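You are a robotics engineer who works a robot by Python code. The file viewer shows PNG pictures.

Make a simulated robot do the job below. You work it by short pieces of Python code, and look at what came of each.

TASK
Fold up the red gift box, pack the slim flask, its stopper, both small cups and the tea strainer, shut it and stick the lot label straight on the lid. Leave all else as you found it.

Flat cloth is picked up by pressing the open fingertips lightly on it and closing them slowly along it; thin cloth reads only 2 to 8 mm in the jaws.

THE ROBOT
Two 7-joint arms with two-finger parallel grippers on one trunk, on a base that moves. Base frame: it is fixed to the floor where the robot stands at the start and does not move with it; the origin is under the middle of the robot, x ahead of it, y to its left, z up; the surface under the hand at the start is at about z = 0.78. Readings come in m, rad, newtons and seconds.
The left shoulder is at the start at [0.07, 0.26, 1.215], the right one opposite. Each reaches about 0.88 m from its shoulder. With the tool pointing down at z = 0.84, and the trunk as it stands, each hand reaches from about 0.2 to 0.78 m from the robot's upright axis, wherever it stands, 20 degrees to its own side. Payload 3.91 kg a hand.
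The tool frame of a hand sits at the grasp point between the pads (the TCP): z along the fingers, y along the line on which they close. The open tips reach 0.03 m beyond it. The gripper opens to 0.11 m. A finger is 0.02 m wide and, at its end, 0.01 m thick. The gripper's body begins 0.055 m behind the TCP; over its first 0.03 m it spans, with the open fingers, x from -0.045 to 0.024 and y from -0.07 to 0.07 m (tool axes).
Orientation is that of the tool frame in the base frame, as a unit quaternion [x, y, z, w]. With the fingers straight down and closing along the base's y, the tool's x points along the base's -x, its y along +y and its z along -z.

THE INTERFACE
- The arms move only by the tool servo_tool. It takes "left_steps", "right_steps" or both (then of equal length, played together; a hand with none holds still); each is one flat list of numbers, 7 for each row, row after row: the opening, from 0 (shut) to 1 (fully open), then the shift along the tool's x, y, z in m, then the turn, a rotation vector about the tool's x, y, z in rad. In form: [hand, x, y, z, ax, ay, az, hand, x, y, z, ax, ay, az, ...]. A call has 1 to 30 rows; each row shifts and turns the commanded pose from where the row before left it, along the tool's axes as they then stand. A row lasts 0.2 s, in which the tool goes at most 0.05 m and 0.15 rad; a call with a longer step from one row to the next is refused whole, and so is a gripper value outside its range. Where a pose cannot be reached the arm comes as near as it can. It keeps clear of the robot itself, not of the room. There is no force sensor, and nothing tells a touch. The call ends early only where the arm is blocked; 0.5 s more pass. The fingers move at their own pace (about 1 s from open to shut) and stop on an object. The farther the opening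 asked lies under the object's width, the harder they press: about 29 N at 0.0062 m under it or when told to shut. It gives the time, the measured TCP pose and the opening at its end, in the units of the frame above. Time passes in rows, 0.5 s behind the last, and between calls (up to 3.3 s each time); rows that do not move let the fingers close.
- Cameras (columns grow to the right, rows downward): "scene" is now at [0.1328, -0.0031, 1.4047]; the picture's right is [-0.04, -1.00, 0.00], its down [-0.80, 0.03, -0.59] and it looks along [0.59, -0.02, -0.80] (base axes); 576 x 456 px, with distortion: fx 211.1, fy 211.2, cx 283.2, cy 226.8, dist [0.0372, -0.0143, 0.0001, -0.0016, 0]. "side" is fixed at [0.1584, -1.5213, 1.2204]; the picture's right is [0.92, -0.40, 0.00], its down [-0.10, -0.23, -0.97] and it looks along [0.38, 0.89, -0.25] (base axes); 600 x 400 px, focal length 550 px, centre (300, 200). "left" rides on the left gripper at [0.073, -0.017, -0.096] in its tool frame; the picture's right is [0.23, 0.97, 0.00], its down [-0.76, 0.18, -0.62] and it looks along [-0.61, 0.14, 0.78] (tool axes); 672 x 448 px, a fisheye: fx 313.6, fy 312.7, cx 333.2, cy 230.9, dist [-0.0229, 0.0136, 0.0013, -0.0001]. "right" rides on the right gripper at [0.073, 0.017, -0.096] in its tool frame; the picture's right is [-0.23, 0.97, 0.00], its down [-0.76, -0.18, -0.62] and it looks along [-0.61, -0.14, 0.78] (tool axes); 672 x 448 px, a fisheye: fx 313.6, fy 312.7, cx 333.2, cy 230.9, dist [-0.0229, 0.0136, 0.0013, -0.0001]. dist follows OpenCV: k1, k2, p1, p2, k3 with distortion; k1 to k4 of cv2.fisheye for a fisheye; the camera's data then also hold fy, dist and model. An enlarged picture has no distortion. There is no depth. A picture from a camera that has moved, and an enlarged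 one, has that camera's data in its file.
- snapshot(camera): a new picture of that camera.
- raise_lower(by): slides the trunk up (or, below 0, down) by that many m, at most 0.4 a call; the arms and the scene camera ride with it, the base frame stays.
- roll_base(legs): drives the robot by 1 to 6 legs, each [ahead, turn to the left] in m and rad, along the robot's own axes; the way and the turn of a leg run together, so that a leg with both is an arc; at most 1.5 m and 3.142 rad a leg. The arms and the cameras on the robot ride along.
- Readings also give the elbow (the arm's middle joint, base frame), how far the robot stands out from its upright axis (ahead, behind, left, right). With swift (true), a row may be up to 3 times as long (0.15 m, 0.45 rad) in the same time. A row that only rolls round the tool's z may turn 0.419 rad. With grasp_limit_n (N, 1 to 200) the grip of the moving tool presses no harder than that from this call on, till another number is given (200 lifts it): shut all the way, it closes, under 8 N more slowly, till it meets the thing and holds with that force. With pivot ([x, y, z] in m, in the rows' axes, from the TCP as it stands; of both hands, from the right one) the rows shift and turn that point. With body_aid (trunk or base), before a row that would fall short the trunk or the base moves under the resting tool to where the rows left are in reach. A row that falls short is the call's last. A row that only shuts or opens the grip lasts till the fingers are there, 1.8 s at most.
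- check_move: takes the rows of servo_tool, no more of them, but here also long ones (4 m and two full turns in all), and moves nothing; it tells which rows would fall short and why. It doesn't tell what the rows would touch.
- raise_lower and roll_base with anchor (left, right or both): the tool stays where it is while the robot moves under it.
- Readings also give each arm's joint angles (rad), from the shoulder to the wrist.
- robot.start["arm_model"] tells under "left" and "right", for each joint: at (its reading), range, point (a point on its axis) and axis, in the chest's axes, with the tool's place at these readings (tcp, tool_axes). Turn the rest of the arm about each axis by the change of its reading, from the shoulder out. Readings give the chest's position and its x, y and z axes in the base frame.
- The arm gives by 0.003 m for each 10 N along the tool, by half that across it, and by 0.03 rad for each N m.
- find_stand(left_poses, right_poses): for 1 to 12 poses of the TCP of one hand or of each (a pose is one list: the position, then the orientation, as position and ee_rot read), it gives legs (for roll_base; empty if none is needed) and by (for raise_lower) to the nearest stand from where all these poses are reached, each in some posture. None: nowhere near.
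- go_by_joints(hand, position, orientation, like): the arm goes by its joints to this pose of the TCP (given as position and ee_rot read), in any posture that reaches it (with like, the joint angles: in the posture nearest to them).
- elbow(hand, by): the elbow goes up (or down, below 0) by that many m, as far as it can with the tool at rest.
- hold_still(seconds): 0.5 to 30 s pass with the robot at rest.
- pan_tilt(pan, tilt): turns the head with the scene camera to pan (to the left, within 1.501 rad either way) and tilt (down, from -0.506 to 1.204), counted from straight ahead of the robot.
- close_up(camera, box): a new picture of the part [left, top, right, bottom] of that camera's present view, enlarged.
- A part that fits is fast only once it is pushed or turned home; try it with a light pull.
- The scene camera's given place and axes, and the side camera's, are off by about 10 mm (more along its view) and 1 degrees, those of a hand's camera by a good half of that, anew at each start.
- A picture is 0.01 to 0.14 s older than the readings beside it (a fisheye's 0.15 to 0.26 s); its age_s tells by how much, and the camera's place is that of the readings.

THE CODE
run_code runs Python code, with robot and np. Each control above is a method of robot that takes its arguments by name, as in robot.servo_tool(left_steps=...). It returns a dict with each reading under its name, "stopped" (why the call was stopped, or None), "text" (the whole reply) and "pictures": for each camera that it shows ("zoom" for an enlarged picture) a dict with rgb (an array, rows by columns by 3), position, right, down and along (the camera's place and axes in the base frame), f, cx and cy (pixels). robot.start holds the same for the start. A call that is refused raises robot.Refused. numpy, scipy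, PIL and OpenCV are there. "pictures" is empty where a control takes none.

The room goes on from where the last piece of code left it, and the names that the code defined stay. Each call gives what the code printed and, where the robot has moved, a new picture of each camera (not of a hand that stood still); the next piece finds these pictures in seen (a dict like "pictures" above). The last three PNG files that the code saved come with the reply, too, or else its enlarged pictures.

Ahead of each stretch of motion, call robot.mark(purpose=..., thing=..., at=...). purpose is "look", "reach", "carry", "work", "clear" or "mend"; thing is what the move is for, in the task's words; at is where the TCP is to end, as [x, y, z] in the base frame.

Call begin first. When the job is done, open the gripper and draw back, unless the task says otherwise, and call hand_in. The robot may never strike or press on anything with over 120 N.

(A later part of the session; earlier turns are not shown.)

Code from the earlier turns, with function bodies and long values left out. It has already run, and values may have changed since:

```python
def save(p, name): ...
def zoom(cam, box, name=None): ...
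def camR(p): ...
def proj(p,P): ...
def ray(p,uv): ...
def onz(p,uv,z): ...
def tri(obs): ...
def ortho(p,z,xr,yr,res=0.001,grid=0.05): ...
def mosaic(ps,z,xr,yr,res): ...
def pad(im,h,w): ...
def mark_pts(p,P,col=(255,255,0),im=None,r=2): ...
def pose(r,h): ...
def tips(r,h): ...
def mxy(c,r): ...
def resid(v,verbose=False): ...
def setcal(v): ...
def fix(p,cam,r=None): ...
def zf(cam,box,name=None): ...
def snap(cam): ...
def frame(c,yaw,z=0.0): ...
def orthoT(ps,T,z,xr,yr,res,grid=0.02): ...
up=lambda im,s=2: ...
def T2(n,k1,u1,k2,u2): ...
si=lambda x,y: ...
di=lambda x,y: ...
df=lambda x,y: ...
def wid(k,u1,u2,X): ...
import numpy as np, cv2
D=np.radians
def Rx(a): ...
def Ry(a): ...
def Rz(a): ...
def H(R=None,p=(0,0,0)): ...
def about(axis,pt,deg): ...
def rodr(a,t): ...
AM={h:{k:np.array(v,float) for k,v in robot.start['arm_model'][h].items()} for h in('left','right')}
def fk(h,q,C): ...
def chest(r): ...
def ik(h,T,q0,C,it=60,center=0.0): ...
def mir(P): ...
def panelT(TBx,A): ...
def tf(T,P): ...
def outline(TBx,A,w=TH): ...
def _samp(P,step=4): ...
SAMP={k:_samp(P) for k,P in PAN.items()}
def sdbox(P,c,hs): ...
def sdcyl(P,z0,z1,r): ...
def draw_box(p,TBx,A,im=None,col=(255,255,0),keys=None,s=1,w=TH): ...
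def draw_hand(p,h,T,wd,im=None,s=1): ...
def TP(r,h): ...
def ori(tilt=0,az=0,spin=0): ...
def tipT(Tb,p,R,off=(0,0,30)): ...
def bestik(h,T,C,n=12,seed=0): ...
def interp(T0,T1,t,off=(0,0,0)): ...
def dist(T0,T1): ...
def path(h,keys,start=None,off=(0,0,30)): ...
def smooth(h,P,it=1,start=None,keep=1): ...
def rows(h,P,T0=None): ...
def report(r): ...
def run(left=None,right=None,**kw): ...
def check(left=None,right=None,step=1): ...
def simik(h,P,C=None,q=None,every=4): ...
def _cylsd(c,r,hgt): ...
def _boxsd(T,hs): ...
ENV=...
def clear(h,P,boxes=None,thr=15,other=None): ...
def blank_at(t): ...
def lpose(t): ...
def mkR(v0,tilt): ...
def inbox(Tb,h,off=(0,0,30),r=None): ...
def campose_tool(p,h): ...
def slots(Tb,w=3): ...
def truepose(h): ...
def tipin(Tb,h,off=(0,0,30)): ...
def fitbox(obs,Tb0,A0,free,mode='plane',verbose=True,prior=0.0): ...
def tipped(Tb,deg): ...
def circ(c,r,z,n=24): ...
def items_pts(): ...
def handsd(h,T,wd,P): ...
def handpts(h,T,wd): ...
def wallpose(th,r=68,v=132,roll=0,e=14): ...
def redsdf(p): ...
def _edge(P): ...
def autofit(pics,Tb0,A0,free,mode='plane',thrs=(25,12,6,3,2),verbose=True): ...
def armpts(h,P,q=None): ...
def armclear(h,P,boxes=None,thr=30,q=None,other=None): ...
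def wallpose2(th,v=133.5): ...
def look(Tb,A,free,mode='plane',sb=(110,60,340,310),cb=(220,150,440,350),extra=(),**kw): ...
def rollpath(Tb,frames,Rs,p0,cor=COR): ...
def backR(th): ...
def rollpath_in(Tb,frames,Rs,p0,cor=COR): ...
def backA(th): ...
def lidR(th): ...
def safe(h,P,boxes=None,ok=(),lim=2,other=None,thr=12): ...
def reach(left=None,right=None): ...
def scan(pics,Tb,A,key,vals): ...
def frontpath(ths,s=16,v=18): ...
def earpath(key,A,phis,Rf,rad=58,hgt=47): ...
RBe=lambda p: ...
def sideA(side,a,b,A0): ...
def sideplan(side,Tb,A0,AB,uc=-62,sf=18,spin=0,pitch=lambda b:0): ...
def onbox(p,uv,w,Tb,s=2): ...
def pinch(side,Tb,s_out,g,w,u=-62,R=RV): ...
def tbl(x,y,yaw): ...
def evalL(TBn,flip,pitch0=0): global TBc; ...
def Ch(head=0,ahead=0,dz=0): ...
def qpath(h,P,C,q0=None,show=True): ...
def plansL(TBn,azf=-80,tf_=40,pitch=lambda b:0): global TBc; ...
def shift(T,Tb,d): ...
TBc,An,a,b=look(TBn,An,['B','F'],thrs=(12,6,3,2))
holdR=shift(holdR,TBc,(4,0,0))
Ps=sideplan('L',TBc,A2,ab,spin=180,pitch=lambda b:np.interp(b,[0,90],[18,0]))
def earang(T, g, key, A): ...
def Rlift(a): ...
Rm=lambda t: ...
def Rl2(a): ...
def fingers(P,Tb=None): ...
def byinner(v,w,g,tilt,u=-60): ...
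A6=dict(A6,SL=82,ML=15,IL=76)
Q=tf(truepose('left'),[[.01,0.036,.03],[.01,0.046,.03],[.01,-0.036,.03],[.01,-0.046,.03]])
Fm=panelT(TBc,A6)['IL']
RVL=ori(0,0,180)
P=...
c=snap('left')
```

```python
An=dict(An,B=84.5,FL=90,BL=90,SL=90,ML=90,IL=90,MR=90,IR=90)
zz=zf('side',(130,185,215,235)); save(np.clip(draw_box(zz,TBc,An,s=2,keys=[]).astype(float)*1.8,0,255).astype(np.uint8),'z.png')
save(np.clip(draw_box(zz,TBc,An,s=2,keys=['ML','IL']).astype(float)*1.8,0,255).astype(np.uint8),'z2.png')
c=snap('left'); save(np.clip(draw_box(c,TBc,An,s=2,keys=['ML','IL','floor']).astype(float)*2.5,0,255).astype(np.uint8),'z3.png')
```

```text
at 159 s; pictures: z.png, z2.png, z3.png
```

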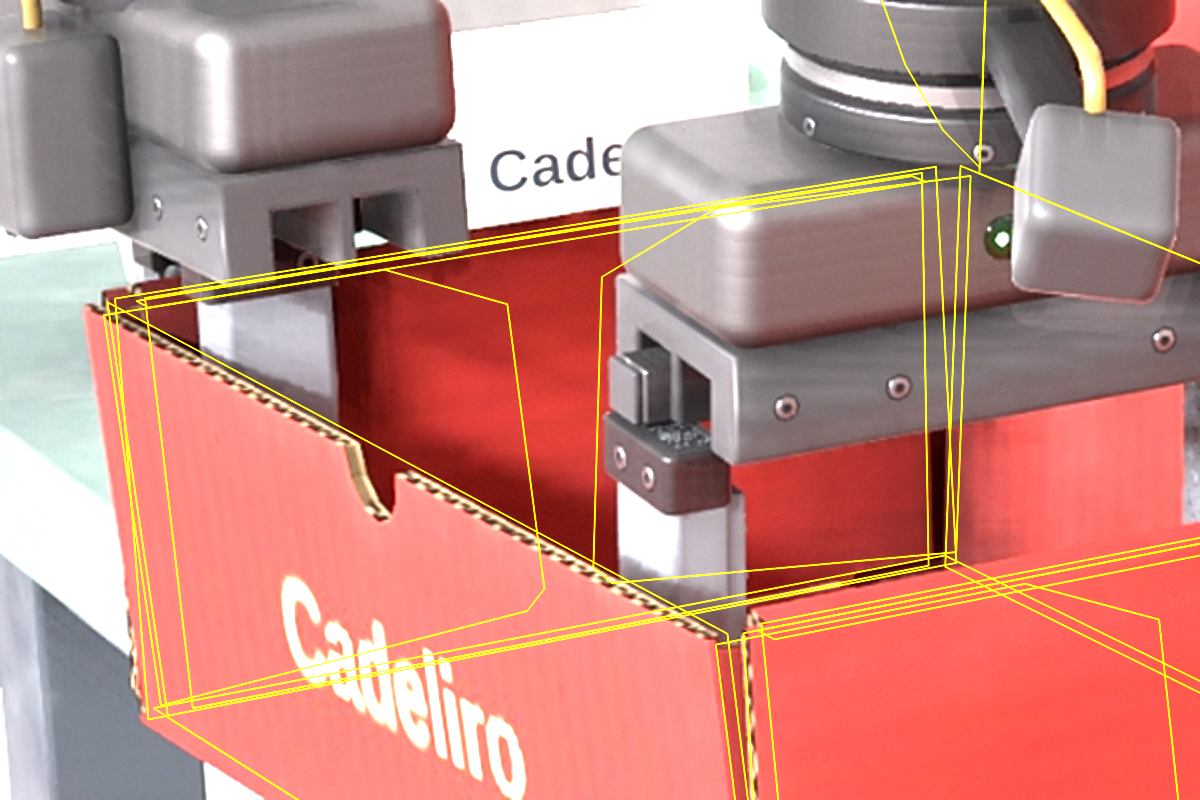

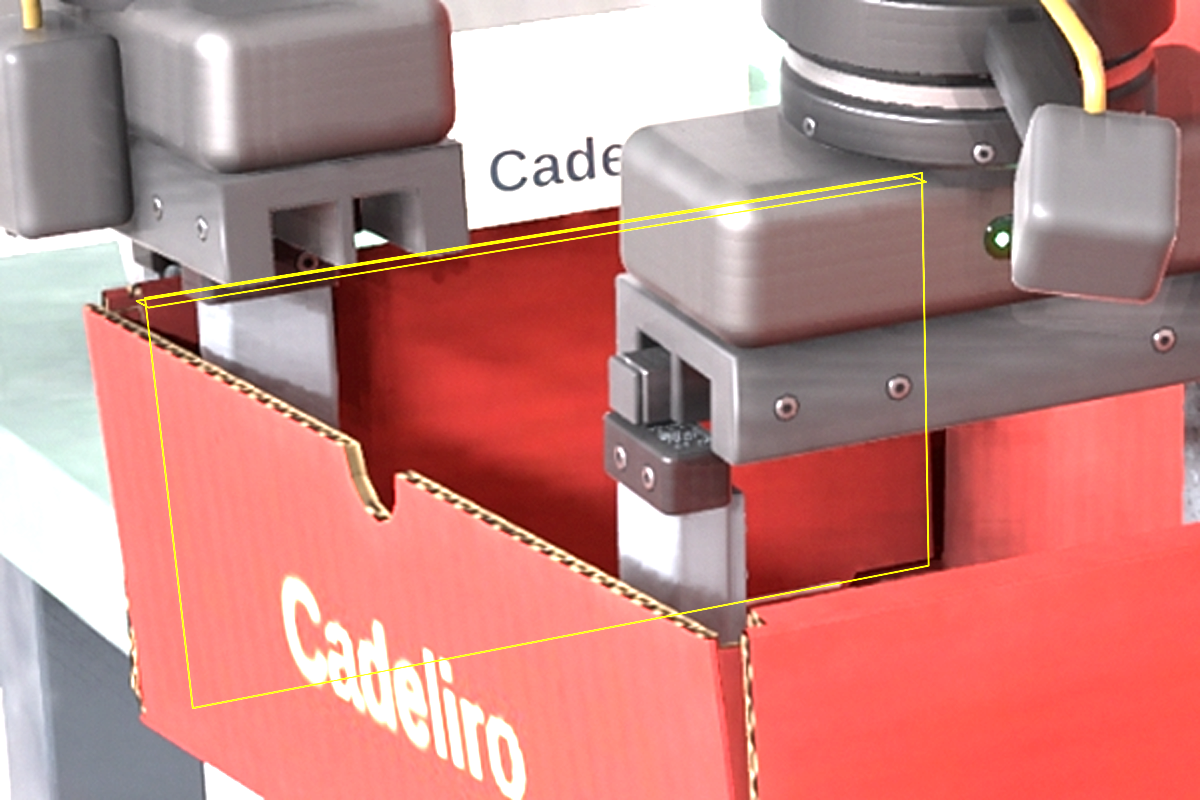

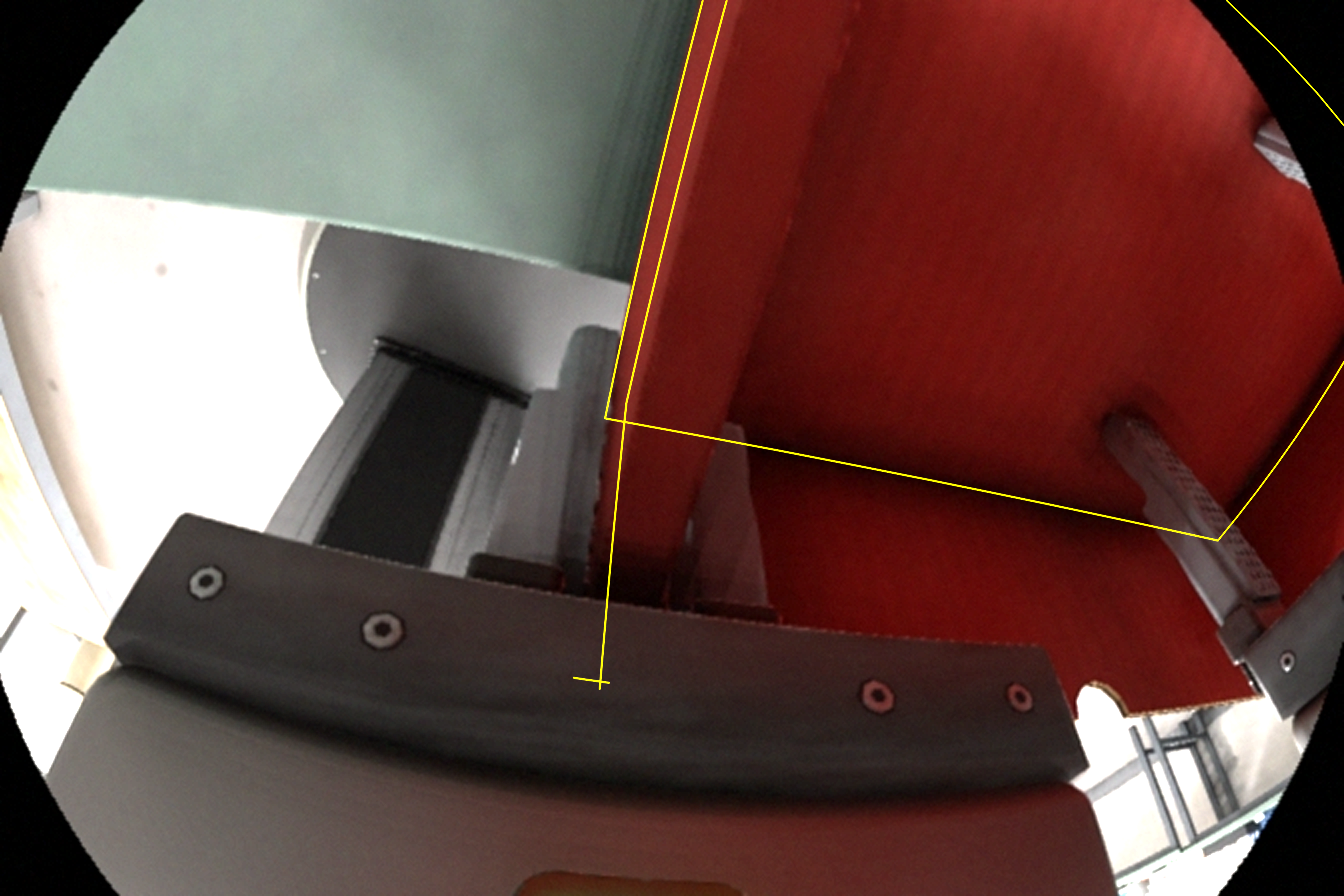

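```python
zz=zf('side',(180,214,202,229)); save(np.clip(up(zz['rgb'],2).astype(float)*2.2,0,255).astype(np.uint8),'z.png')
print(proj(zz,tf(TBc,np.array([[56,125.5,3],[56,125.5,0],[75,125.5,3],[30,125.5,3]])/1e3))*2)
```

```text
[[561.628  452.9026]
 [563.4737 486.131 ]
 [761.1163 414.2089]
 [283.8772 506.7766]]
at 159 s; pictures: z.png
```

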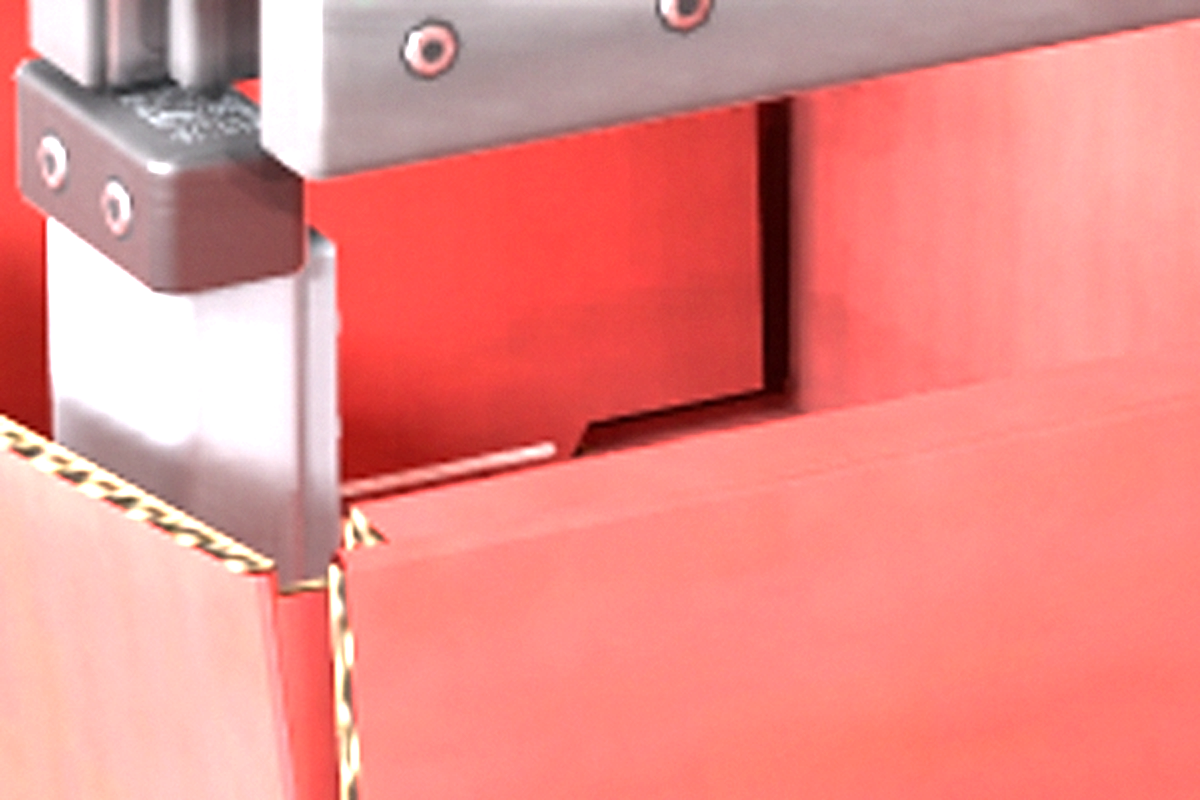

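```python
robot.mark(purpose='work',thing='red gift box: seat the left inner wall tabs',at=list(map(float,pinch('L',TBc,133.5,6,4,u=-60,R=RVL)[0][:3,3])))
P=[pinch('L',TBc,133.5,6,w,u=-60,R=RVL) for w in (6.5,4,4)]
r=run(left=P); print(tipin(TBc,'left'))
zz=zf('side',(180,214,202,229)); save(np.clip(up(zz['rgb'],2).astype(float)*2.2,0,255).astype(np.uint8),'z.png')
```

```text
t=159.4 stopped=None chest z 1.307
 left pos [ 0.3375 -0.0881  0.8208] err(mm) [-1.7 -3.2  8. ] rot(deg) [-0.6  0.   0.1] w 0.0096 q [ 1.2  -0.29 -1.98  1.44 -1.22 -0.32  0.42] elbow [0.4  0.13 1.17]
 right pos [ 0.4418 -0.2241  0.8135] err(mm) [ 0.5 -0.9  5.3] rot(deg) [-0.2 -0.2  0.3] w 0.0928 q [ 1.24  0.58 -1.93  1.71 -0.99 -0.27  0.82] elbow [ 0.38 -0.44  1.19]
[-61.2746 128.3743  11.1583]
at 159 s; pictures: scene, side, z.png
```

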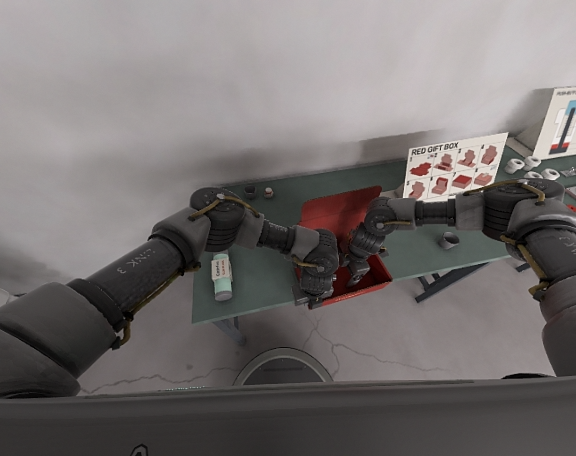

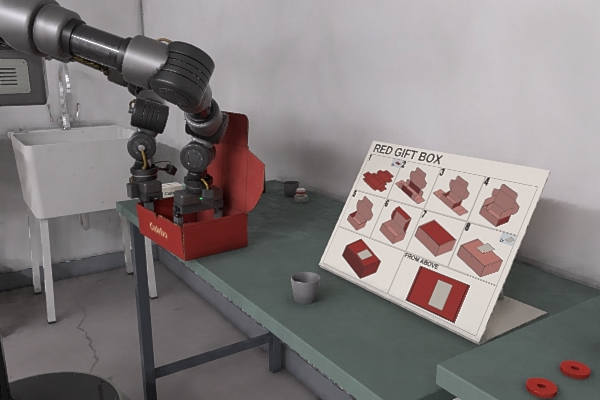

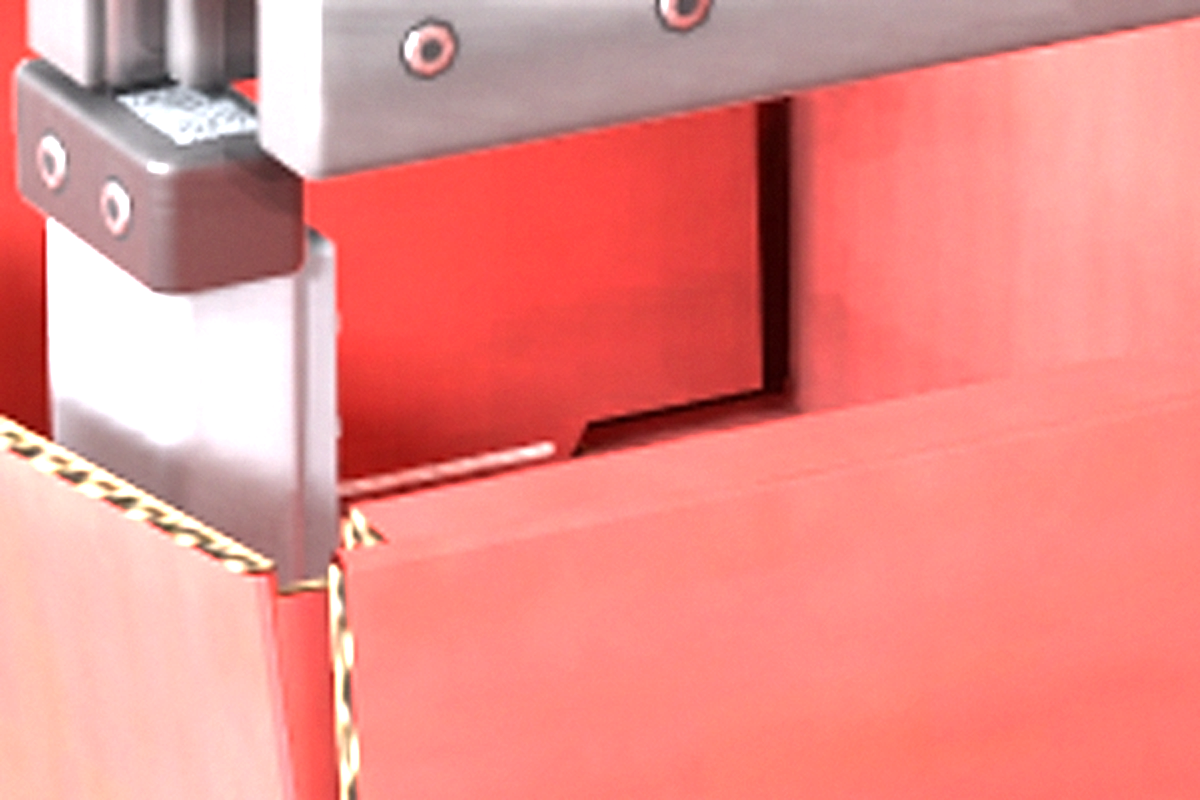

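```python
P=[pinch('L',TBc,133.5,7,10.5,u=-60,R=RVL),pinch('L',TBc,135,12,11.5,u=-60,R=RVL),pinch('L',TBc,137,19,12,u=-60,R=RVL),pinch('L',TBc,137,19,12,u=-60,R=RVL)]
r=run(left=P); print(tipin(TBc,'left'))
zz=zf('side',(180,214,202,229)); save(np.clip(up(zz['rgb'],2).astype(float)*2.2,0,255).astype(np.uint8),'z.png')
c=snap('left'); save(np.clip(up(c['rgb'],2).astype(float)*2.5,0,255).astype(np.uint8),'z3.png')
```

```text
t=160.4 stopped=None chest z 1.308
 left pos [ 0.3395 -0.0887  0.8202] err(mm) [-0.4 -0.8 -0.6] rot(deg) [-0.2 -0.1  0.1] w 0.0196 q [ 1.2  -0.29 -1.98  1.43 -1.23 -0.31  0.42] elbow [0.4  0.13 1.17]
 right pos [ 0.4418 -0.2241  0.8135] err(mm) [ 0.5 -0.9  5.3] rot(deg) [-0.1 -0.1  0.1] w 0.0928 q [ 1.25  0.58 -1.93  1.72 -0.99 -0.27  0.82] elbow [ 0.38 -0.45  1.19]
[-61.1714 126.5391  11.5321]
at 160 s; pictures: scene, left, side, z.png, z3.png
```

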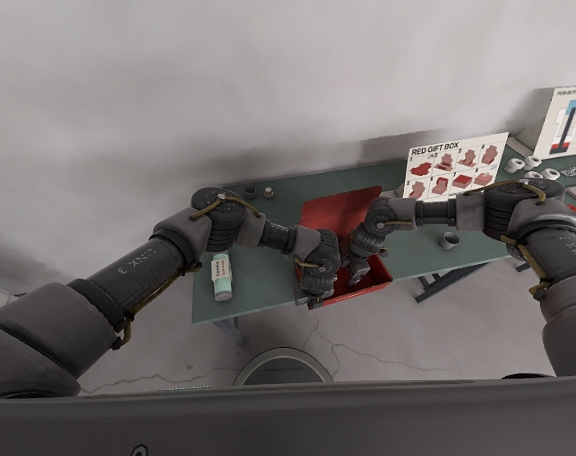

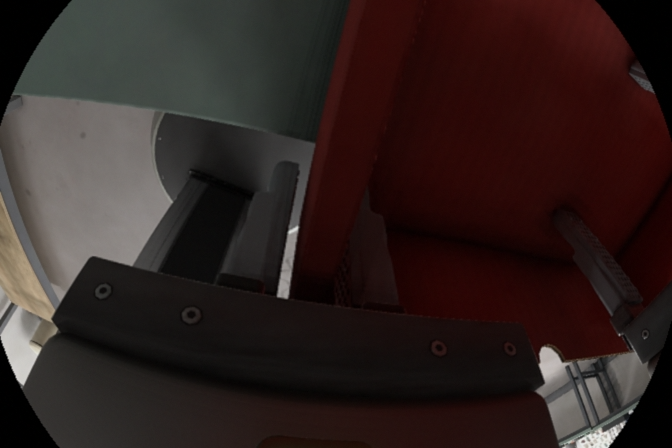

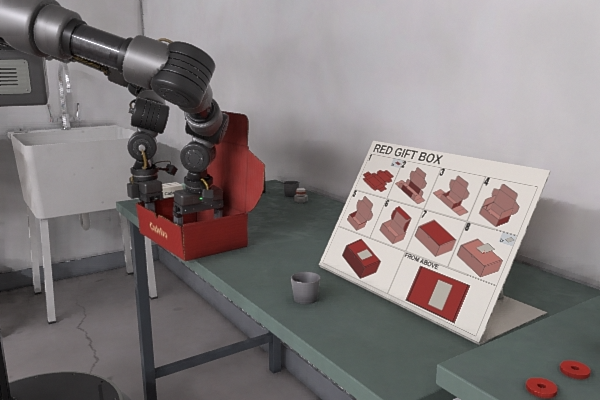

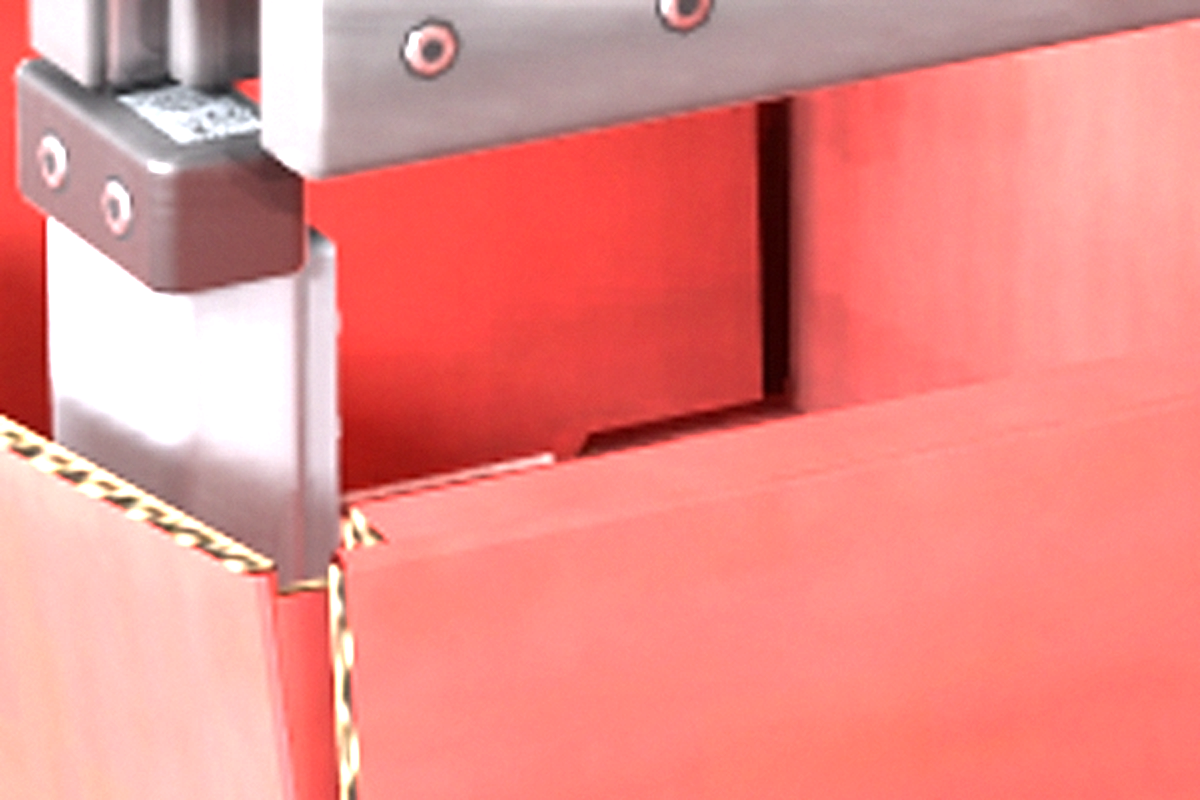

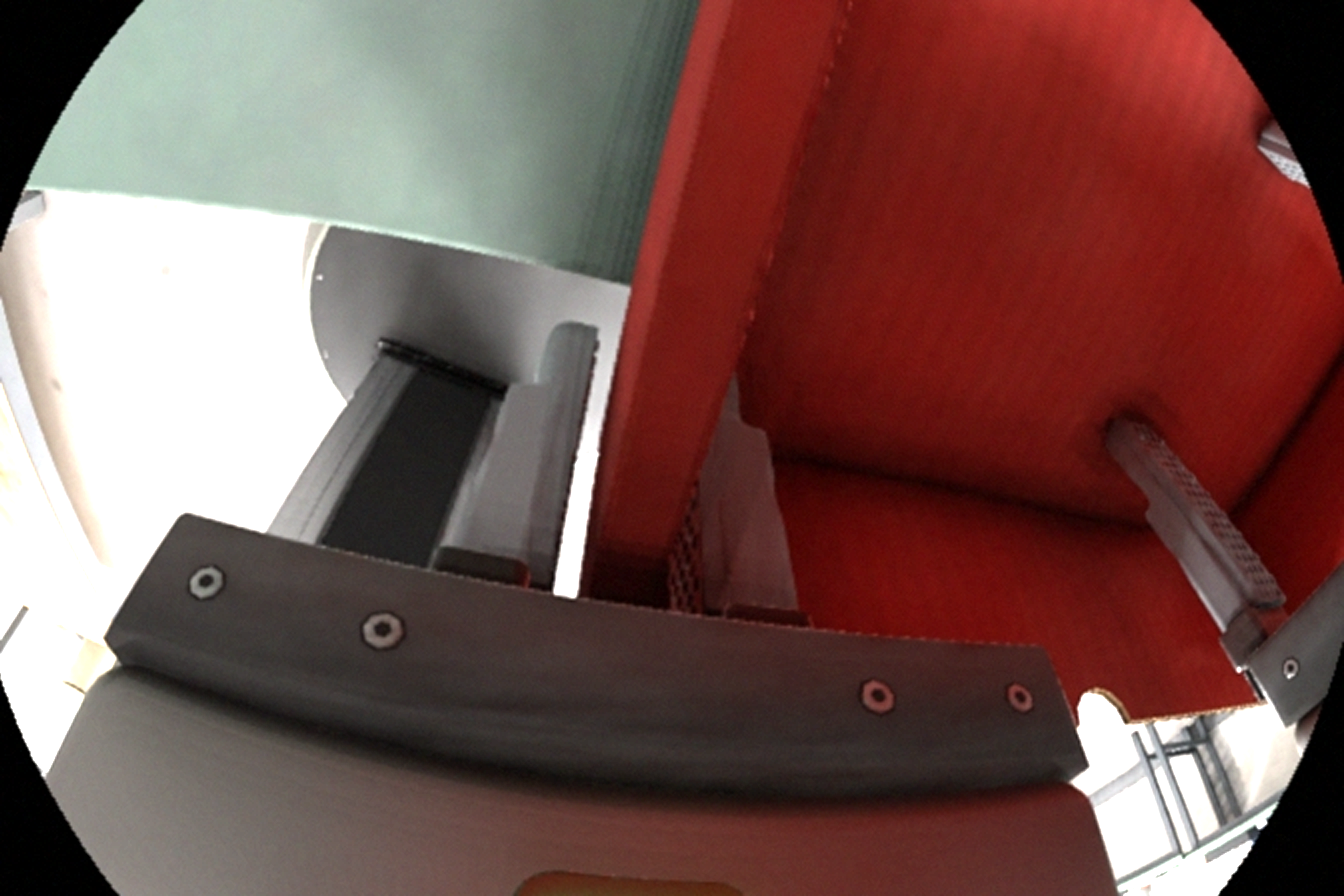

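```python
An=dict(An,B=84.3,F=86,FL=90,BL=90,SL=90,ML=90,IL=90,MR=90,IR=90,lid=0.2)
def dustT(Tb,A,side,s=100,d=48,t=25):
    sv=1 if side=='L' else -1; c,sn=np.cos(D(t)),np.sin(D(t))
    z=np.array([-c,-sv*sn,0]); x=np.array([sn,-sv*c,0]); R=np.c_[x,np.cross(z,x),z]
    return tipT(panelT(Tb,A)['D'+side],(162.3+s,sv*(122+d),1.5),R)
def tuckT(Tb,A,side,r0=60,vt=93,flip=0,t=0):
    sv=1 if side=='L' else -1; z=np.array([-np.sin(D(t)),-sv*np.cos(D(t)),0]); x=np.array([np.cos(D(t)),-sv*np.sin(D(t)),0])*(-1 if flip else 1); R=np.c_[x,np.cross(z,x),z]
    return tipT(panelT(Tb,A)['T'],(321.5+r0,sv*vt,1.5),R)
def lidA(A,alpha,B=None):
    B=A['B'] if B is None else B
    return dict(A,B=B,lid=180-alpha-B)
def evalstand(Tf,hd,dzs=(0,0.1)):
    seq=[dict(An,DL=p,DR=p) for p in np.linspace(0,93,6)]+[lidA(dict(An,DL=92,DR=92),al,88) for al in np.linspace(85,38,5)]
    for dz in dzs:
        C=Ch(hd,0,dz); print(' dz',dz)
        for h,sd in(('left','L'),('right','R')):
            P=[(dustT(Tf,A,sd),0.03) for A in seq]; print('  dust',h,end=''); qpath(h,P,C)
        sq=[lidA(dict(An,DL=89,DR=89,T=p),42-p*0.08,88) for p in np.linspace(0,100,6)]
        for h,sd in(('left','L'),('right','R')):
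            for fl in(0,1):
                P=[(tuckT(Tf,A,sd,flip=fl),0.03) for A in sq]; print('  tuck',h,fl,end=''); qpath(h,P,C)
        for sp in(90,-90):
            print('  label place',sp,end=''); qpath('left',[(tipT(Tf,(-40,0,98),ori(88,0,sp)),0)],C)
    for h,sd in(('left','L'),('right','R')):
        clear(h,[(dustT(Tf,A,sd),0.03) for A in seq],[(Tf,A) for A in seq],15)
        for fl in(0,1): clear(h,[(tuckT(Tf,A,sd,flip=fl),0.03) for A in sq],[(Tf,A) for A in sq],15)
TBf=frame((0.538,-0.18),D(-14),TBc[2,3]); evalstand(TBf,-19)
```

```text
dz 0
  dust left   err 0.0449 margin [1.37 0.22 0.01 0.58 0.01 0.01 0.68] q0 [ 1.56  0.37 -1.91  0.96 -1.03  0.57 -2.32] q1 [ 0.97  0.24 -1.91  1.73 -1.2  -1.99  0.05]
  dust right   err 0.0000 margin [1.41 0.45 0.02 0.47 0.08 0.24 0.54] q0 [ 1.55  0.08 -2.3   0.51 -0.91  1.03 -2.46] q1 [ 1.32  0.05 -2.54  1.78 -0.63 -1.77  0.03]
  tuck left 0   err 0.1998 margin [1.66 0.52 0.01 0.01 0.01 1.32 0.01] q0 [ 1.24  0.78 -2.19  1.71  0.6   0.58 -2.81] q1 [ 0.89  0.13 -2.56  0.04  1.46  0.69 -2.99]
  tuck left 1   err 0.0000 margin [1.96 1.05 0.58 0.79 0.88 1.21 1.4 ] q0 [ 1.01  0.85 -1.76  1.73  0.22  0.62  0.17] q1 [ 0.92  0.65 -1.99  1.32  0.59  0.79 -1.6 ]
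  tuck right 0   err 0.1671 margin [1.7  0.58 0.01 0.24 0.01 0.01 0.01] q0 [ 1.25  0.7  -2.17  1.5   0.61  0.84 -2.69] q1 [ 0.78  0.23 -1.22  0.42  1.46  2.   -2.99]
  tuck right 1   err 0.0000 margin [1.97 0.99 0.88 1.   0.99 0.91 1.16] q0 [ 0.82  0.75 -1.21  1.51 -0.47  0.86 -0.11] q1 [ 0.88  0.59 -1.68  1.13  0.07  1.1  -1.85]
  label place 90   err 0.0000 margin [1.3  0.27 1.4  1.22 0.23 1.93 1.28] q0 [ 0.15 -0.13 -1.16  1.26  1.24 -0.08  1.72] q1 [ 0.15 -0.13 -1.16  1.26  1.24 -0.08  1.72]
  label place -90   err 0.0000 margin [1.33 0.28 1.35 1.21 0.19 1.89 1.61] q0 [ 0.18 -0.12 -1.22  1.24  1.28 -0.11 -1.39] q1 [ 0.18 -0.12 -1.22  1.24  1.28 -0.11 -1.39]
 dz 0.1
  dust left   err 0.0000 margin [1.58 0.4  0.05 0.68 0.16 0.26 0.6 ] q0 [ 1.38  0.27 -2.    0.71 -0.89  0.62 -2.4 ] q1 [ 1.04 -0.   -2.51  1.42 -0.54 -1.74 -0.02]
  dust right   err 0.0000 margin [1.02 0.17 2.02 0.17 0.42 0.35 0.02] q0 [ 1.1  -0.01  0.4   0.21 -0.4  -1.46  1.76] q1 [-0.13 -0.2  -0.15  1.44  0.09  0.02  2.98]
  tuck left 0   err 0.0000 margin [1.56 0.85 1.25 0.8  0.5  0.89 0.46] q0 [ 0.42  0.54 -0.65  1.32 -0.96  0.66  2.54] q1 [ 0.61  0.45 -1.32  0.83 -0.37  1.11  0.8 ]
  tuck left 1   err 0.0000 margin [1.76 0.86 0.92 0.81 1.15 0.89 1.19] q0 [ 0.61  0.7  -1.23  1.42 -0.29  0.79 -0.22] q1 [ 0.65  0.45 -1.64  0.84  0.31  1.11 -1.82]
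  tuck right 0   err 0.2203 margin [1.77 0.46 0.33 0.01 0.01 0.01 0.01] q0 [ 1.    0.55 -2.11  1.12  0.77  1.   -2.63] q1 [ 0.77  0.06 -1.32  0.04  1.46  2.   -2.99]
  tuck right 1   err 0.0000 margin [1.85 0.61 0.82 0.26 1.12 0.47 1.29] q0 [ 0.83  0.62 -1.48  1.2  -0.25  1.05 -0.17] q1 [ 0.7   0.21 -1.65  0.3   0.33  1.54 -1.71]
  label place 90   err 0.0000 margin [1.25 0.05 1.86 0.68 0.5  1.55 1.12] q0 [ 0.1  -0.35 -0.71  0.72  0.97  0.45  1.88] q1 [ 0.1  -0.35 -0.71  0.72  0.97  0.45  1.88]
  label place -90   err 0.0000 margin [1.35 0.05 1.58 0.47 0.27 1.75 2.03] q0 [ 0.2  -0.35 -0.99  0.51  1.19  0.26 -0.97] q1 [ 0.2  -0.35 -0.99  0.51  1.19  0.26 -0.97]
left gaps: {'f+/DL': (0.1, 0), 'f-/DL': (0.1, 0), 'f-/FL': (14.9, 10), 'f-/SL': (12.1, 10), 'f+/ML': (14.9, 10), 'f-/ML': (12.1, 10), 'f+/IL': (14.9, 10), 'f-/IL': (12.2, 10)}
left gaps: {'f+/T': (0.1, 0), 'f-/T': (0.1, 0), 'f+/DL': (-2.5, 5), 'f-/DL': (14.5, 5)}
left gaps: {'f+/T': (0.1, 0), 'f-/T': (0.1, 0), 'f+/DL': (14.5, 5), 'f-/DL': (-2.5, 5)}
right gaps: {'f+/DR': (0.1, 0), 'f-/DR': (0.1, 0), 'f+/FR': (14.9, 10), 'f+/SR': (12.1, 10), 'f+/MR': (12.1, 10), 'f-/MR': (14.9, 10), 'f+/IR': (12.2, 10), 'f-/IR': (14.9, 10)}
right gaps: {'f+/T': (0.1, 0), 'f-/T': (0.1, 0), 'f+/DR': (14.5, 5), 'f-/DR': (-2.5, 5)}
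right gaps: {'f+/T': (0.1, 0), 'f-/T': (0.1, 0), 'f+/DR': (-2.5, 5), 'f-/DR': (14.5, 5)}
at 160 s; pictures: none, as the robot has not moved
```

```python
Q0={'left':np.array([1.2,0.4,-1.9,1.3,-0.9,-0.1,-2.0]),'right':np.array([1.2,0.4,-1.9,1.3,-0.9,-0.1,-2.0])}
def marg(h,P,C,q0):
    q=np.array(q0,float); lo,hi=AM[h]['range'].T; M=[];E=0
    for k in range(3): q,e,_=ik(h,P[0][0],q,C,center=0.05)
    for T,g in P:
        q,e,pts=ik(h,T,q,C,center=0.03); M.append(np.minimum(q-lo,hi-q)); E=max(E,e)
    M=np.min(M,0); return E,M,q
def dseq(al_end=45): return [dict(An,DL=p,DR=p) for p in np.linspace(0,93,6)]+[lidA(dict(An,DL=92,DR=92),al,88) for al in np.linspace(85,al_end,5)]
for (x,y,yaw) in ((0.515,-0.18,-8),(0.50,-0.165,-3),(0.535,-0.18,-16)):
    Tf=frame((x,y),D(yaw),TBc[2,3])
    for hd in(-12,-20):
        for dz in(0,0.06,0.12):
            s=''
            for t in(12,22):
                for h,sd in(('left','L'),('right','R')):
                    E,M,q=marg(h,[(dustT(Tf,A,sd,s=103,d=53,t=t),0.03) for A in dseq()],Ch(hd,0,dz),Q0[h]); s+=' | t%d %s e%.3f m%.2f(j%d)'%(t,h[0],E,M.min(),M.argmin()+1)
            print((x,y,yaw),hd,dz,s)
for t in(12,17,22): clear('left',[(dustT(Tf,A,'L',s=103,d=53,t=t),0.03) for A in dseq()],[(Tf,A) for A in dseq()],20)
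```

```text
(0.515, -0.18, -8) -12 0  | t12 l e0.026 m0.01(j2) | t12 r e0.000 m0.01(j3) | t22 l e0.063 m0.01(j3) | t22 r e0.000 m0.08(j3)
(0.515, -0.18, -8) -12 0.06  | t12 l e0.018 m0.01(j3) | t12 r e0.000 m0.04(j3) | t22 l e0.049 m0.01(j3) | t22 r e0.000 m0.02(j3)
(0.515, -0.18, -8) -12 0.12  | t12 l e0.000 m0.14(j5) | t12 r e0.000 m0.08(j3) | t22 l e0.000 m0.14(j5) | t22 r e0.000 m0.05(j5)
(0.515, -0.18, -8) -20 0  | t12 l e0.048 m0.01(j3) | t12 r e0.000 m0.01(j3) | t22 l e0.091 m0.01(j3) | t22 r e0.000 m0.01(j3)
(0.515, -0.18, -8) -20 0.06  | t12 l e0.037 m0.01(j3) | t12 r e0.010 m0.01(j3) | t22 l e0.070 m0.01(j3) | t22 r e0.002 m0.01(j3)
(0.515, -0.18, -8) -20 0.12  | t12 l e0.015 m0.01(j3) | t12 r e0.024 m0.01(j3) | t22 l e0.019 m0.01(j3) | t22 r e0.022 m0.01(j3)
(0.5, -0.165, -3) -12 0  | t12 l e0.049 m0.01(j2) | t12 r e0.000 m0.01(j5) | t22 l e0.087 m0.01(j3) | t22 r e0.000 m0.01(j3)
(0.5, -0.165, -3) -12 0.06  | t12 l e0.039 m0.01(j3) | t12 r e0.000 m0.07(j3) | t22 l e0.073 m0.01(j3) | t22 r e0.000 m0.06(j3)
(0.5, -0.165, -3) -12 0.12  | t12 l e0.017 m0.01(j3) | t12 r e0.000 m0.16(j3) | t22 l e0.021 m0.01(j3) | t22 r e0.000 m0.11(j5)
(0.5, -0.165, -3) -20 0  | t12 l e0.059 m0.01(j3) | t12 r e0.000 m0.01(j3) | t22 l e0.104 m0.01(j3) | t22 r e0.000 m0.02(j3)
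(0.5, -0.165, -3) -20 0.06  | t12 l e0.059 m0.01(j3) | t12 r e0.012 m0.01(j3) | t22 l e0.095 m0.01(j3) | t22 r e0.007 m0.01(j3)
(0.5, -0.165, -3) -20 0.12  | t12 l e0.039 m0.01(j3) | t12 r e0.027 m0.01(j3) | t22 l e0.043 m0.01(j3) | t22 r e0.025 m0.01(j3)
(0.535, -0.18, -16) -12 0  | t12 l e0.000 m0.01(j5) | t12 r e0.020 m0.01(j3) | t22 l e0.028 m0.01(j3) | t22 r e0.019 m0.01(j3)
(0.535, -0.18, -16) -12 0.06  | t12 l e0.000 m0.04(j3) | t12 r e0.000 m0.14(j5) | t22 l e0.000 m0.17(j5) | t22 r e0.000 m0.16(j5)
(0.535, -0.18, -16) -12 0.12  | t12 l e0.020 m0.01(j3) | t12 r e0.002 m0.01(j3) | t22 l e0.003 m0.01(j3) | t22 r e0.000 m0.01(j3)
(0.535, -0.18, -16) -20 0  | t12 l e0.019 m0.01(j3) | t12 r e0.000 m0.12(j5) | t22 l e0.054 m0.01(j3) | t22 r e0.000 m0.04(j5)
(0.535, -0.18, -16) -20 0.06  | t12 l e0.000 m0.12(j5) | t12 r e0.000 m0.07(j3) | t22 l e0.000 m0.07(j5) | t22 r e0.000 m0.02(j3)
(0.535, -0.18, -16) -20 0.12  | t12 l e0.000 m0.16(j3) | t12 r e0.014 m0.01(j3) | t22 l e0.000 m0.02(j3) | t22 r e0.019 m0.01(j3)
left gaps: {'f+/DL': (0.1, 0), 'f-/DL': (0.1, 0), 'cam/T': (10.6, 0)}
left gaps: {'f+/DL': (0.1, 0), 'f-/DL': (0.1, 0), 'cam/T': (19.4, 0)}
left gaps: {'f+/DL': (0.1, 0), 'f-/DL': (0.1, 0)}
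at 160 s; pictures: none, as the robot has not moved
```

```python
TBf=frame((0.537,-0.175),D(-17),TBc[2,3])
Tg,gg=pinch('L',TBc,132,5,28,u=-58,R=RVL); rel=np.linalg.inv(TBc)@Tg
ts=np.array([.04,.13,.25,.38,.52,.66,.79,.9,.97,1])
Bs=[interp(TBc,TBf,t) for t in ts]
PLd=[pinch('L',TBc,138,18,22,u=-59,R=RVL),pinch('L',TBc,135,11,28,u=-58,R=RVL),(Tg,gg),(Tg,gg),(Tg,gg)]+[(B@rel,gg) for B in Bs]
bx=[(TBc,An)]*5+[(B,An) for B in Bs]
TRw=tipT(np.eye(4),(420,-400,960),ori(16,-10,145))
PRd=smooth('right',path('right',[(shift(holdR,TBc,(-1,0,22)),0.82,-1),(shift(holdR,TBc,(-8,-8,112)),0.75,-2),(tipT(TBc,(-25,-110,150),ori(8,40,105)),0.7,-3),(TRw,0.7,-5)]))
safe('right',PRd,bx,ok=('floor',),thr=25,other=PLd); safe('left',PLd,bx,ok=('SL','ML','IL','FL'),thr=20)
armclear('left',PLd,bx); armclear('right',PRd,bx)
for n,f in ENV.items():
    if n!='table': print(n,round(min(f(tf(panelT(B,An)[k],SAMP[k])).min() for B in Bs for k in('SL','SR','B','DL','DR'))*1e3),end='; ')
reach(PLd,PRd)
```

```text
right gaps: {'f+/floor': (22.8, 0), 'f-/floor': (22.8, 0), 'f-/B': (21.5, 0), 'f-/lid': (23.8, 0)}
left gaps: {'f+/floor': (18.5, 0), 'f-/floor': (19.1, 0), 'f+/F': (12.3, 0), 'f-/F': (13.7, 2), 'f+/FL': (1.5, 14), 'f-/FL': (0.5, 13), 'f+/SL': (4.5, 14), 'f-/SL': (-2.5, 14), 'f+/ML': (-1.5, 14), 'f-/ML': (-2.5, 13), 'f+/IL': (-1.5, 14), 'f-/IL': (3.5, 13)}
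left arm gaps {} max ik err 0.0000 q end [ 1.33 -0.22 -2.04  0.97 -1.1   0.03 -0.62] q range [ 1.22 -0.28 -2.04  0.97 -1.26 -0.31 -0.62] [ 1.34 -0.19 -1.95  1.48 -1.1   0.03  0.45]
right arm gaps {} max ik err 0.0000 q end [ 1.62  1.15 -1.9   2.29 -1.25 -0.44  0.12] q range [ 1.28  0.61 -1.91  1.78 -1.25 -0.44  0.12] [ 1.62  1.15 -1.86  2.29 -1.03 -0.2   0.98]
wall 259; card 160; flask 190; disp 193; strainer 142; cup1 209; cup2 248; stopper 174; 15 rows: every row is in reach
at 160 s; pictures: scene, side
```

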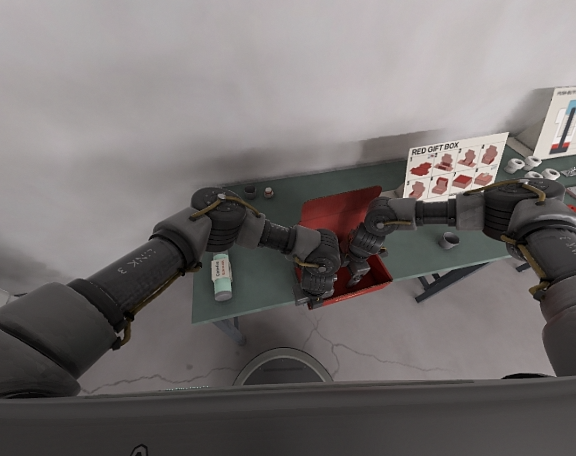

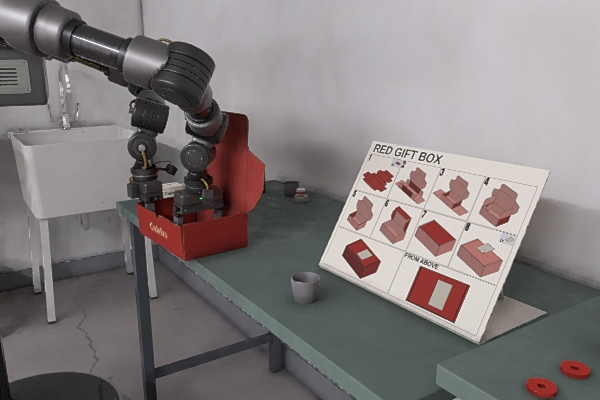

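```python
robot.mark(purpose='carry',thing='red gift box: slide it back onto the table',at=list(map(float,PLd[-1][0][:3,3])))
r=run(PLd,PRd)
TBc,An,a,b=look(TBf,An,['B'],thrs=(12,6,3,2))
```

```text
t=164.1 stopped=None chest z 1.314
 left pos [ 0.5183 -0.0342  0.8353] err(mm) [-1.1  0.  -1.5] rot(deg) [-0.  -0.1  0.1] w 0.0092 q [ 1.34 -0.24 -2.12  0.97 -1.04  0.08 -0.57] elbow [0.42 0.14 1.22]
 right pos [ 0.4125 -0.3998  0.9897] err(mm) [ 0.6 -1.2  0.9] rot(deg) [-0.1 -0.1  0.1] w 0.0772 q [ 1.57  1.15 -1.87  2.28 -1.25 -0.46  0.11] elbow [ 0.25 -0.6   1.31]
n 292 rms 1.02 table frame [160.3  -3.1 778.8] ypr [-27.29   0.     0.  ] {'B': 85.4, 'lid': 0.2, 'F': 86.0, 'FR': 90.0, 'BR': 90.0, 'SR': 90.0, 'MR': 90.0, 'IR': 90.0, 'FL': 90.0, 'BL': 90.0, 'SL': 90.0, 'ML': 90.0, 'IL': 90.0}
at 164 s; pictures: scene, right, left, side, a.png, b.png
```

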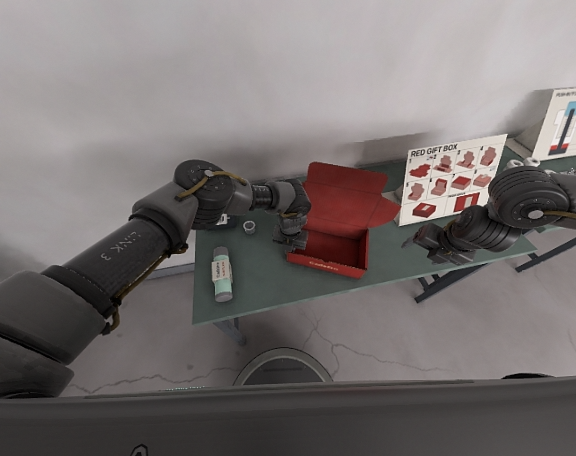

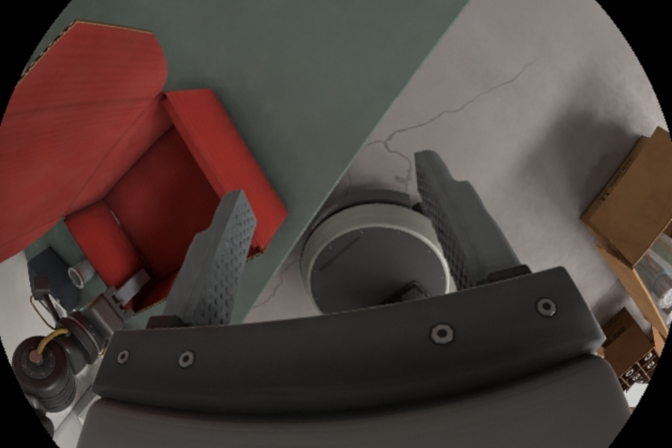

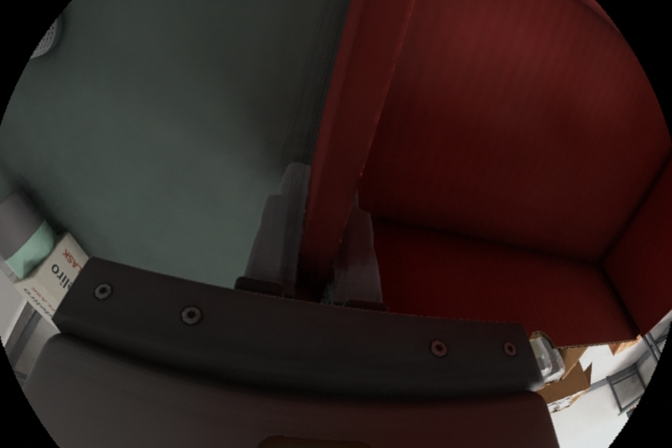

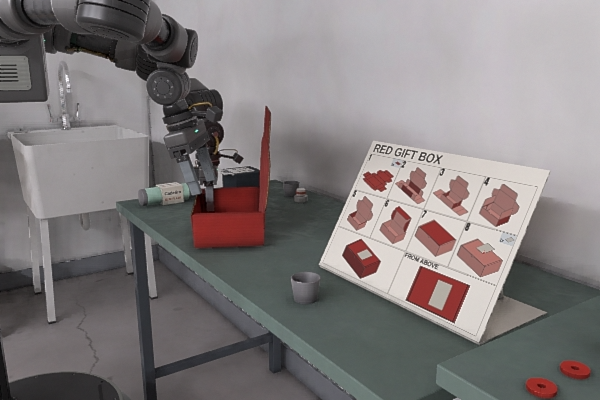

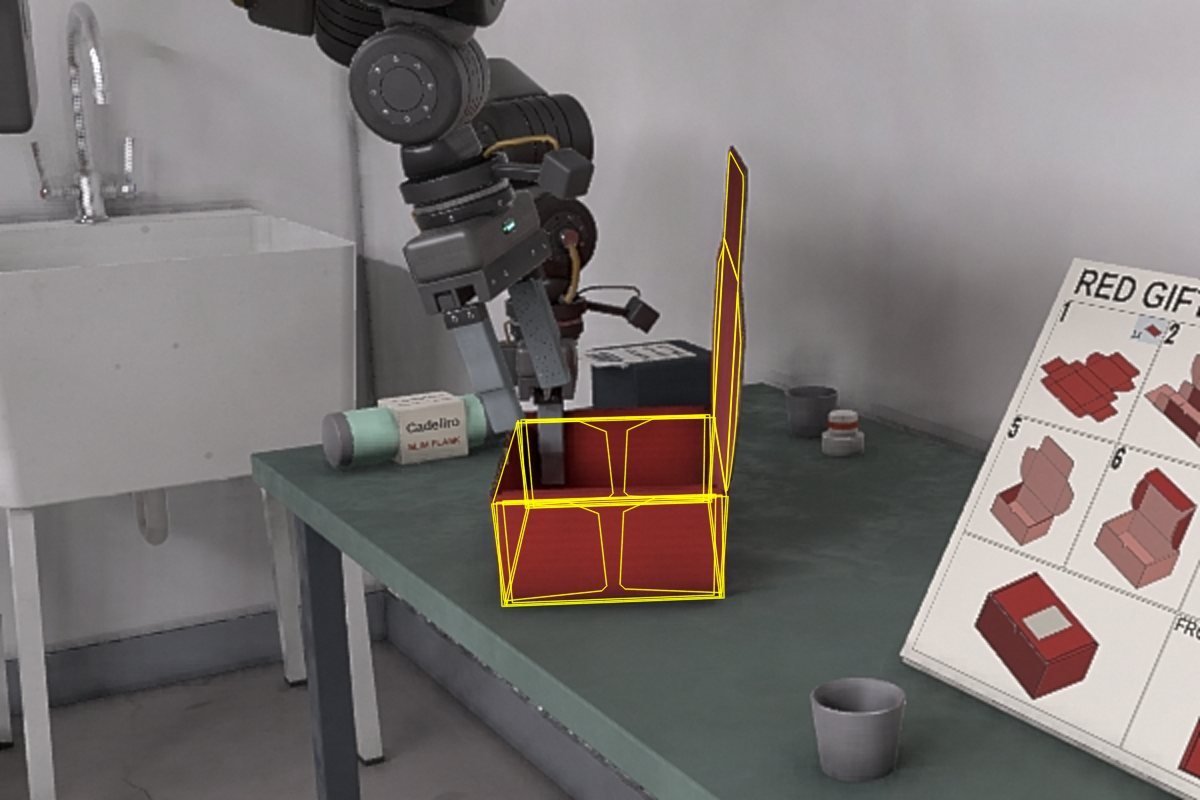

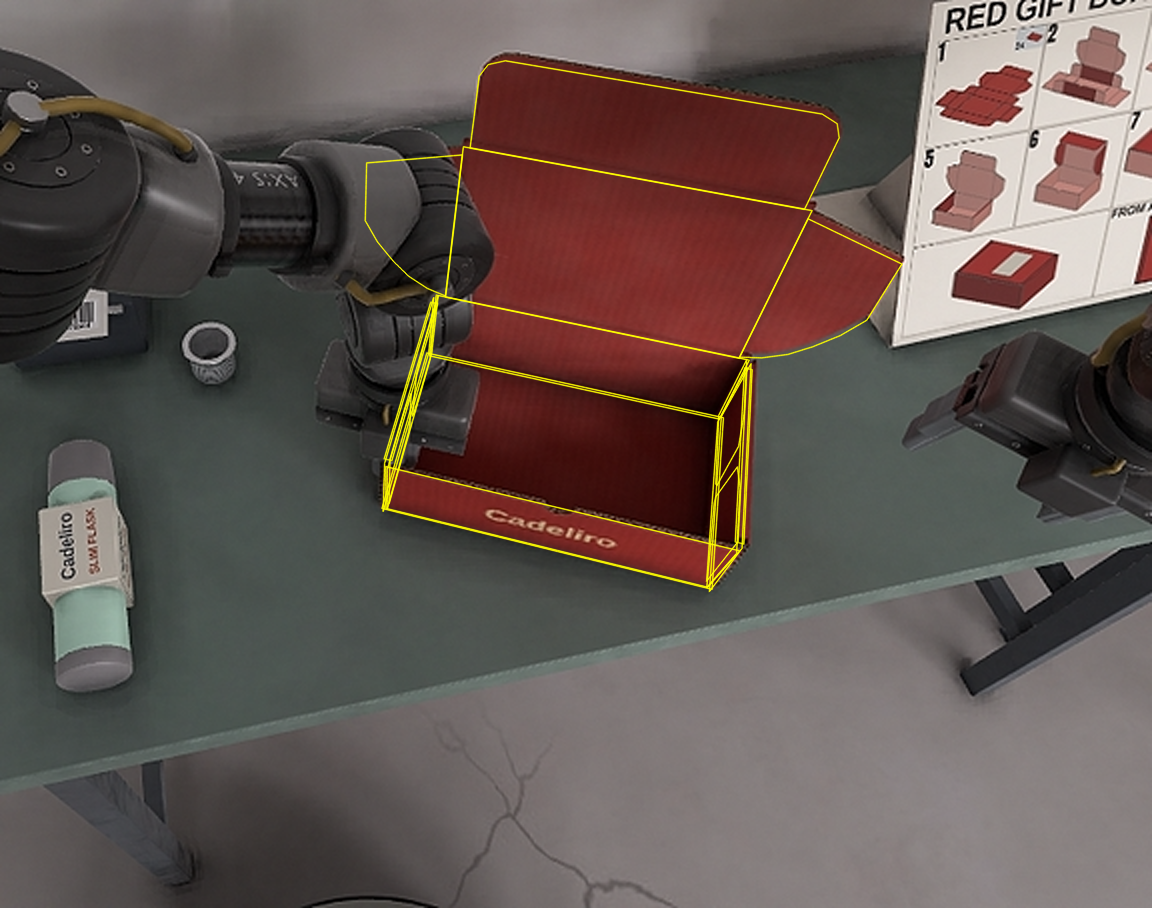

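```python
cr=snap('right')
Tx,Ax=autofit([a,b],TBc,An,['B'],'full',thrs=(8,5,3,2))
Tx,Ax=autofit([a,b,cr],Tx,Ax,['B'],'full',thrs=(5,3,2))
save(draw_box(a,Tx,Ax,s=2),'a.png'); save(draw_box(b,Tx,Ax,s=2),'b.png'); save(draw_box(cr,Tx,Ax,s=2),'c.png')
```

```text
n 548 rms 0.95 table frame [160.8  -3.6 784.6] ypr [-27.29  -0.24   0.1 ] {'B': 85.3, 'lid': 0.2, 'F': 86.0, 'FR': 90.0, 'BR': 90.0, 'SR': 90.0, 'MR': 90.0, 'IR': 90.0, 'FL': 90.0, 'BL': 90.0, 'SL': 90.0, 'ML': 90.0, 'IL': 90.0}
n 718 rms 0.95 table frame [160.5  -4.5 783.5] ypr [-27.36  -0.26  -0.06] {'B': 85.3, 'lid': 0.2, 'F': 86.0, 'FR': 90.0, 'BR': 90.0, 'SR': 90.0, 'MR': 90.0, 'IR': 90.0, 'FL': 90.0, 'BL': 90.0, 'SL': 90.0, 'ML': 90.0, 'IL': 90.0}
at 164 s; pictures: a.png, b.png, c.png
```

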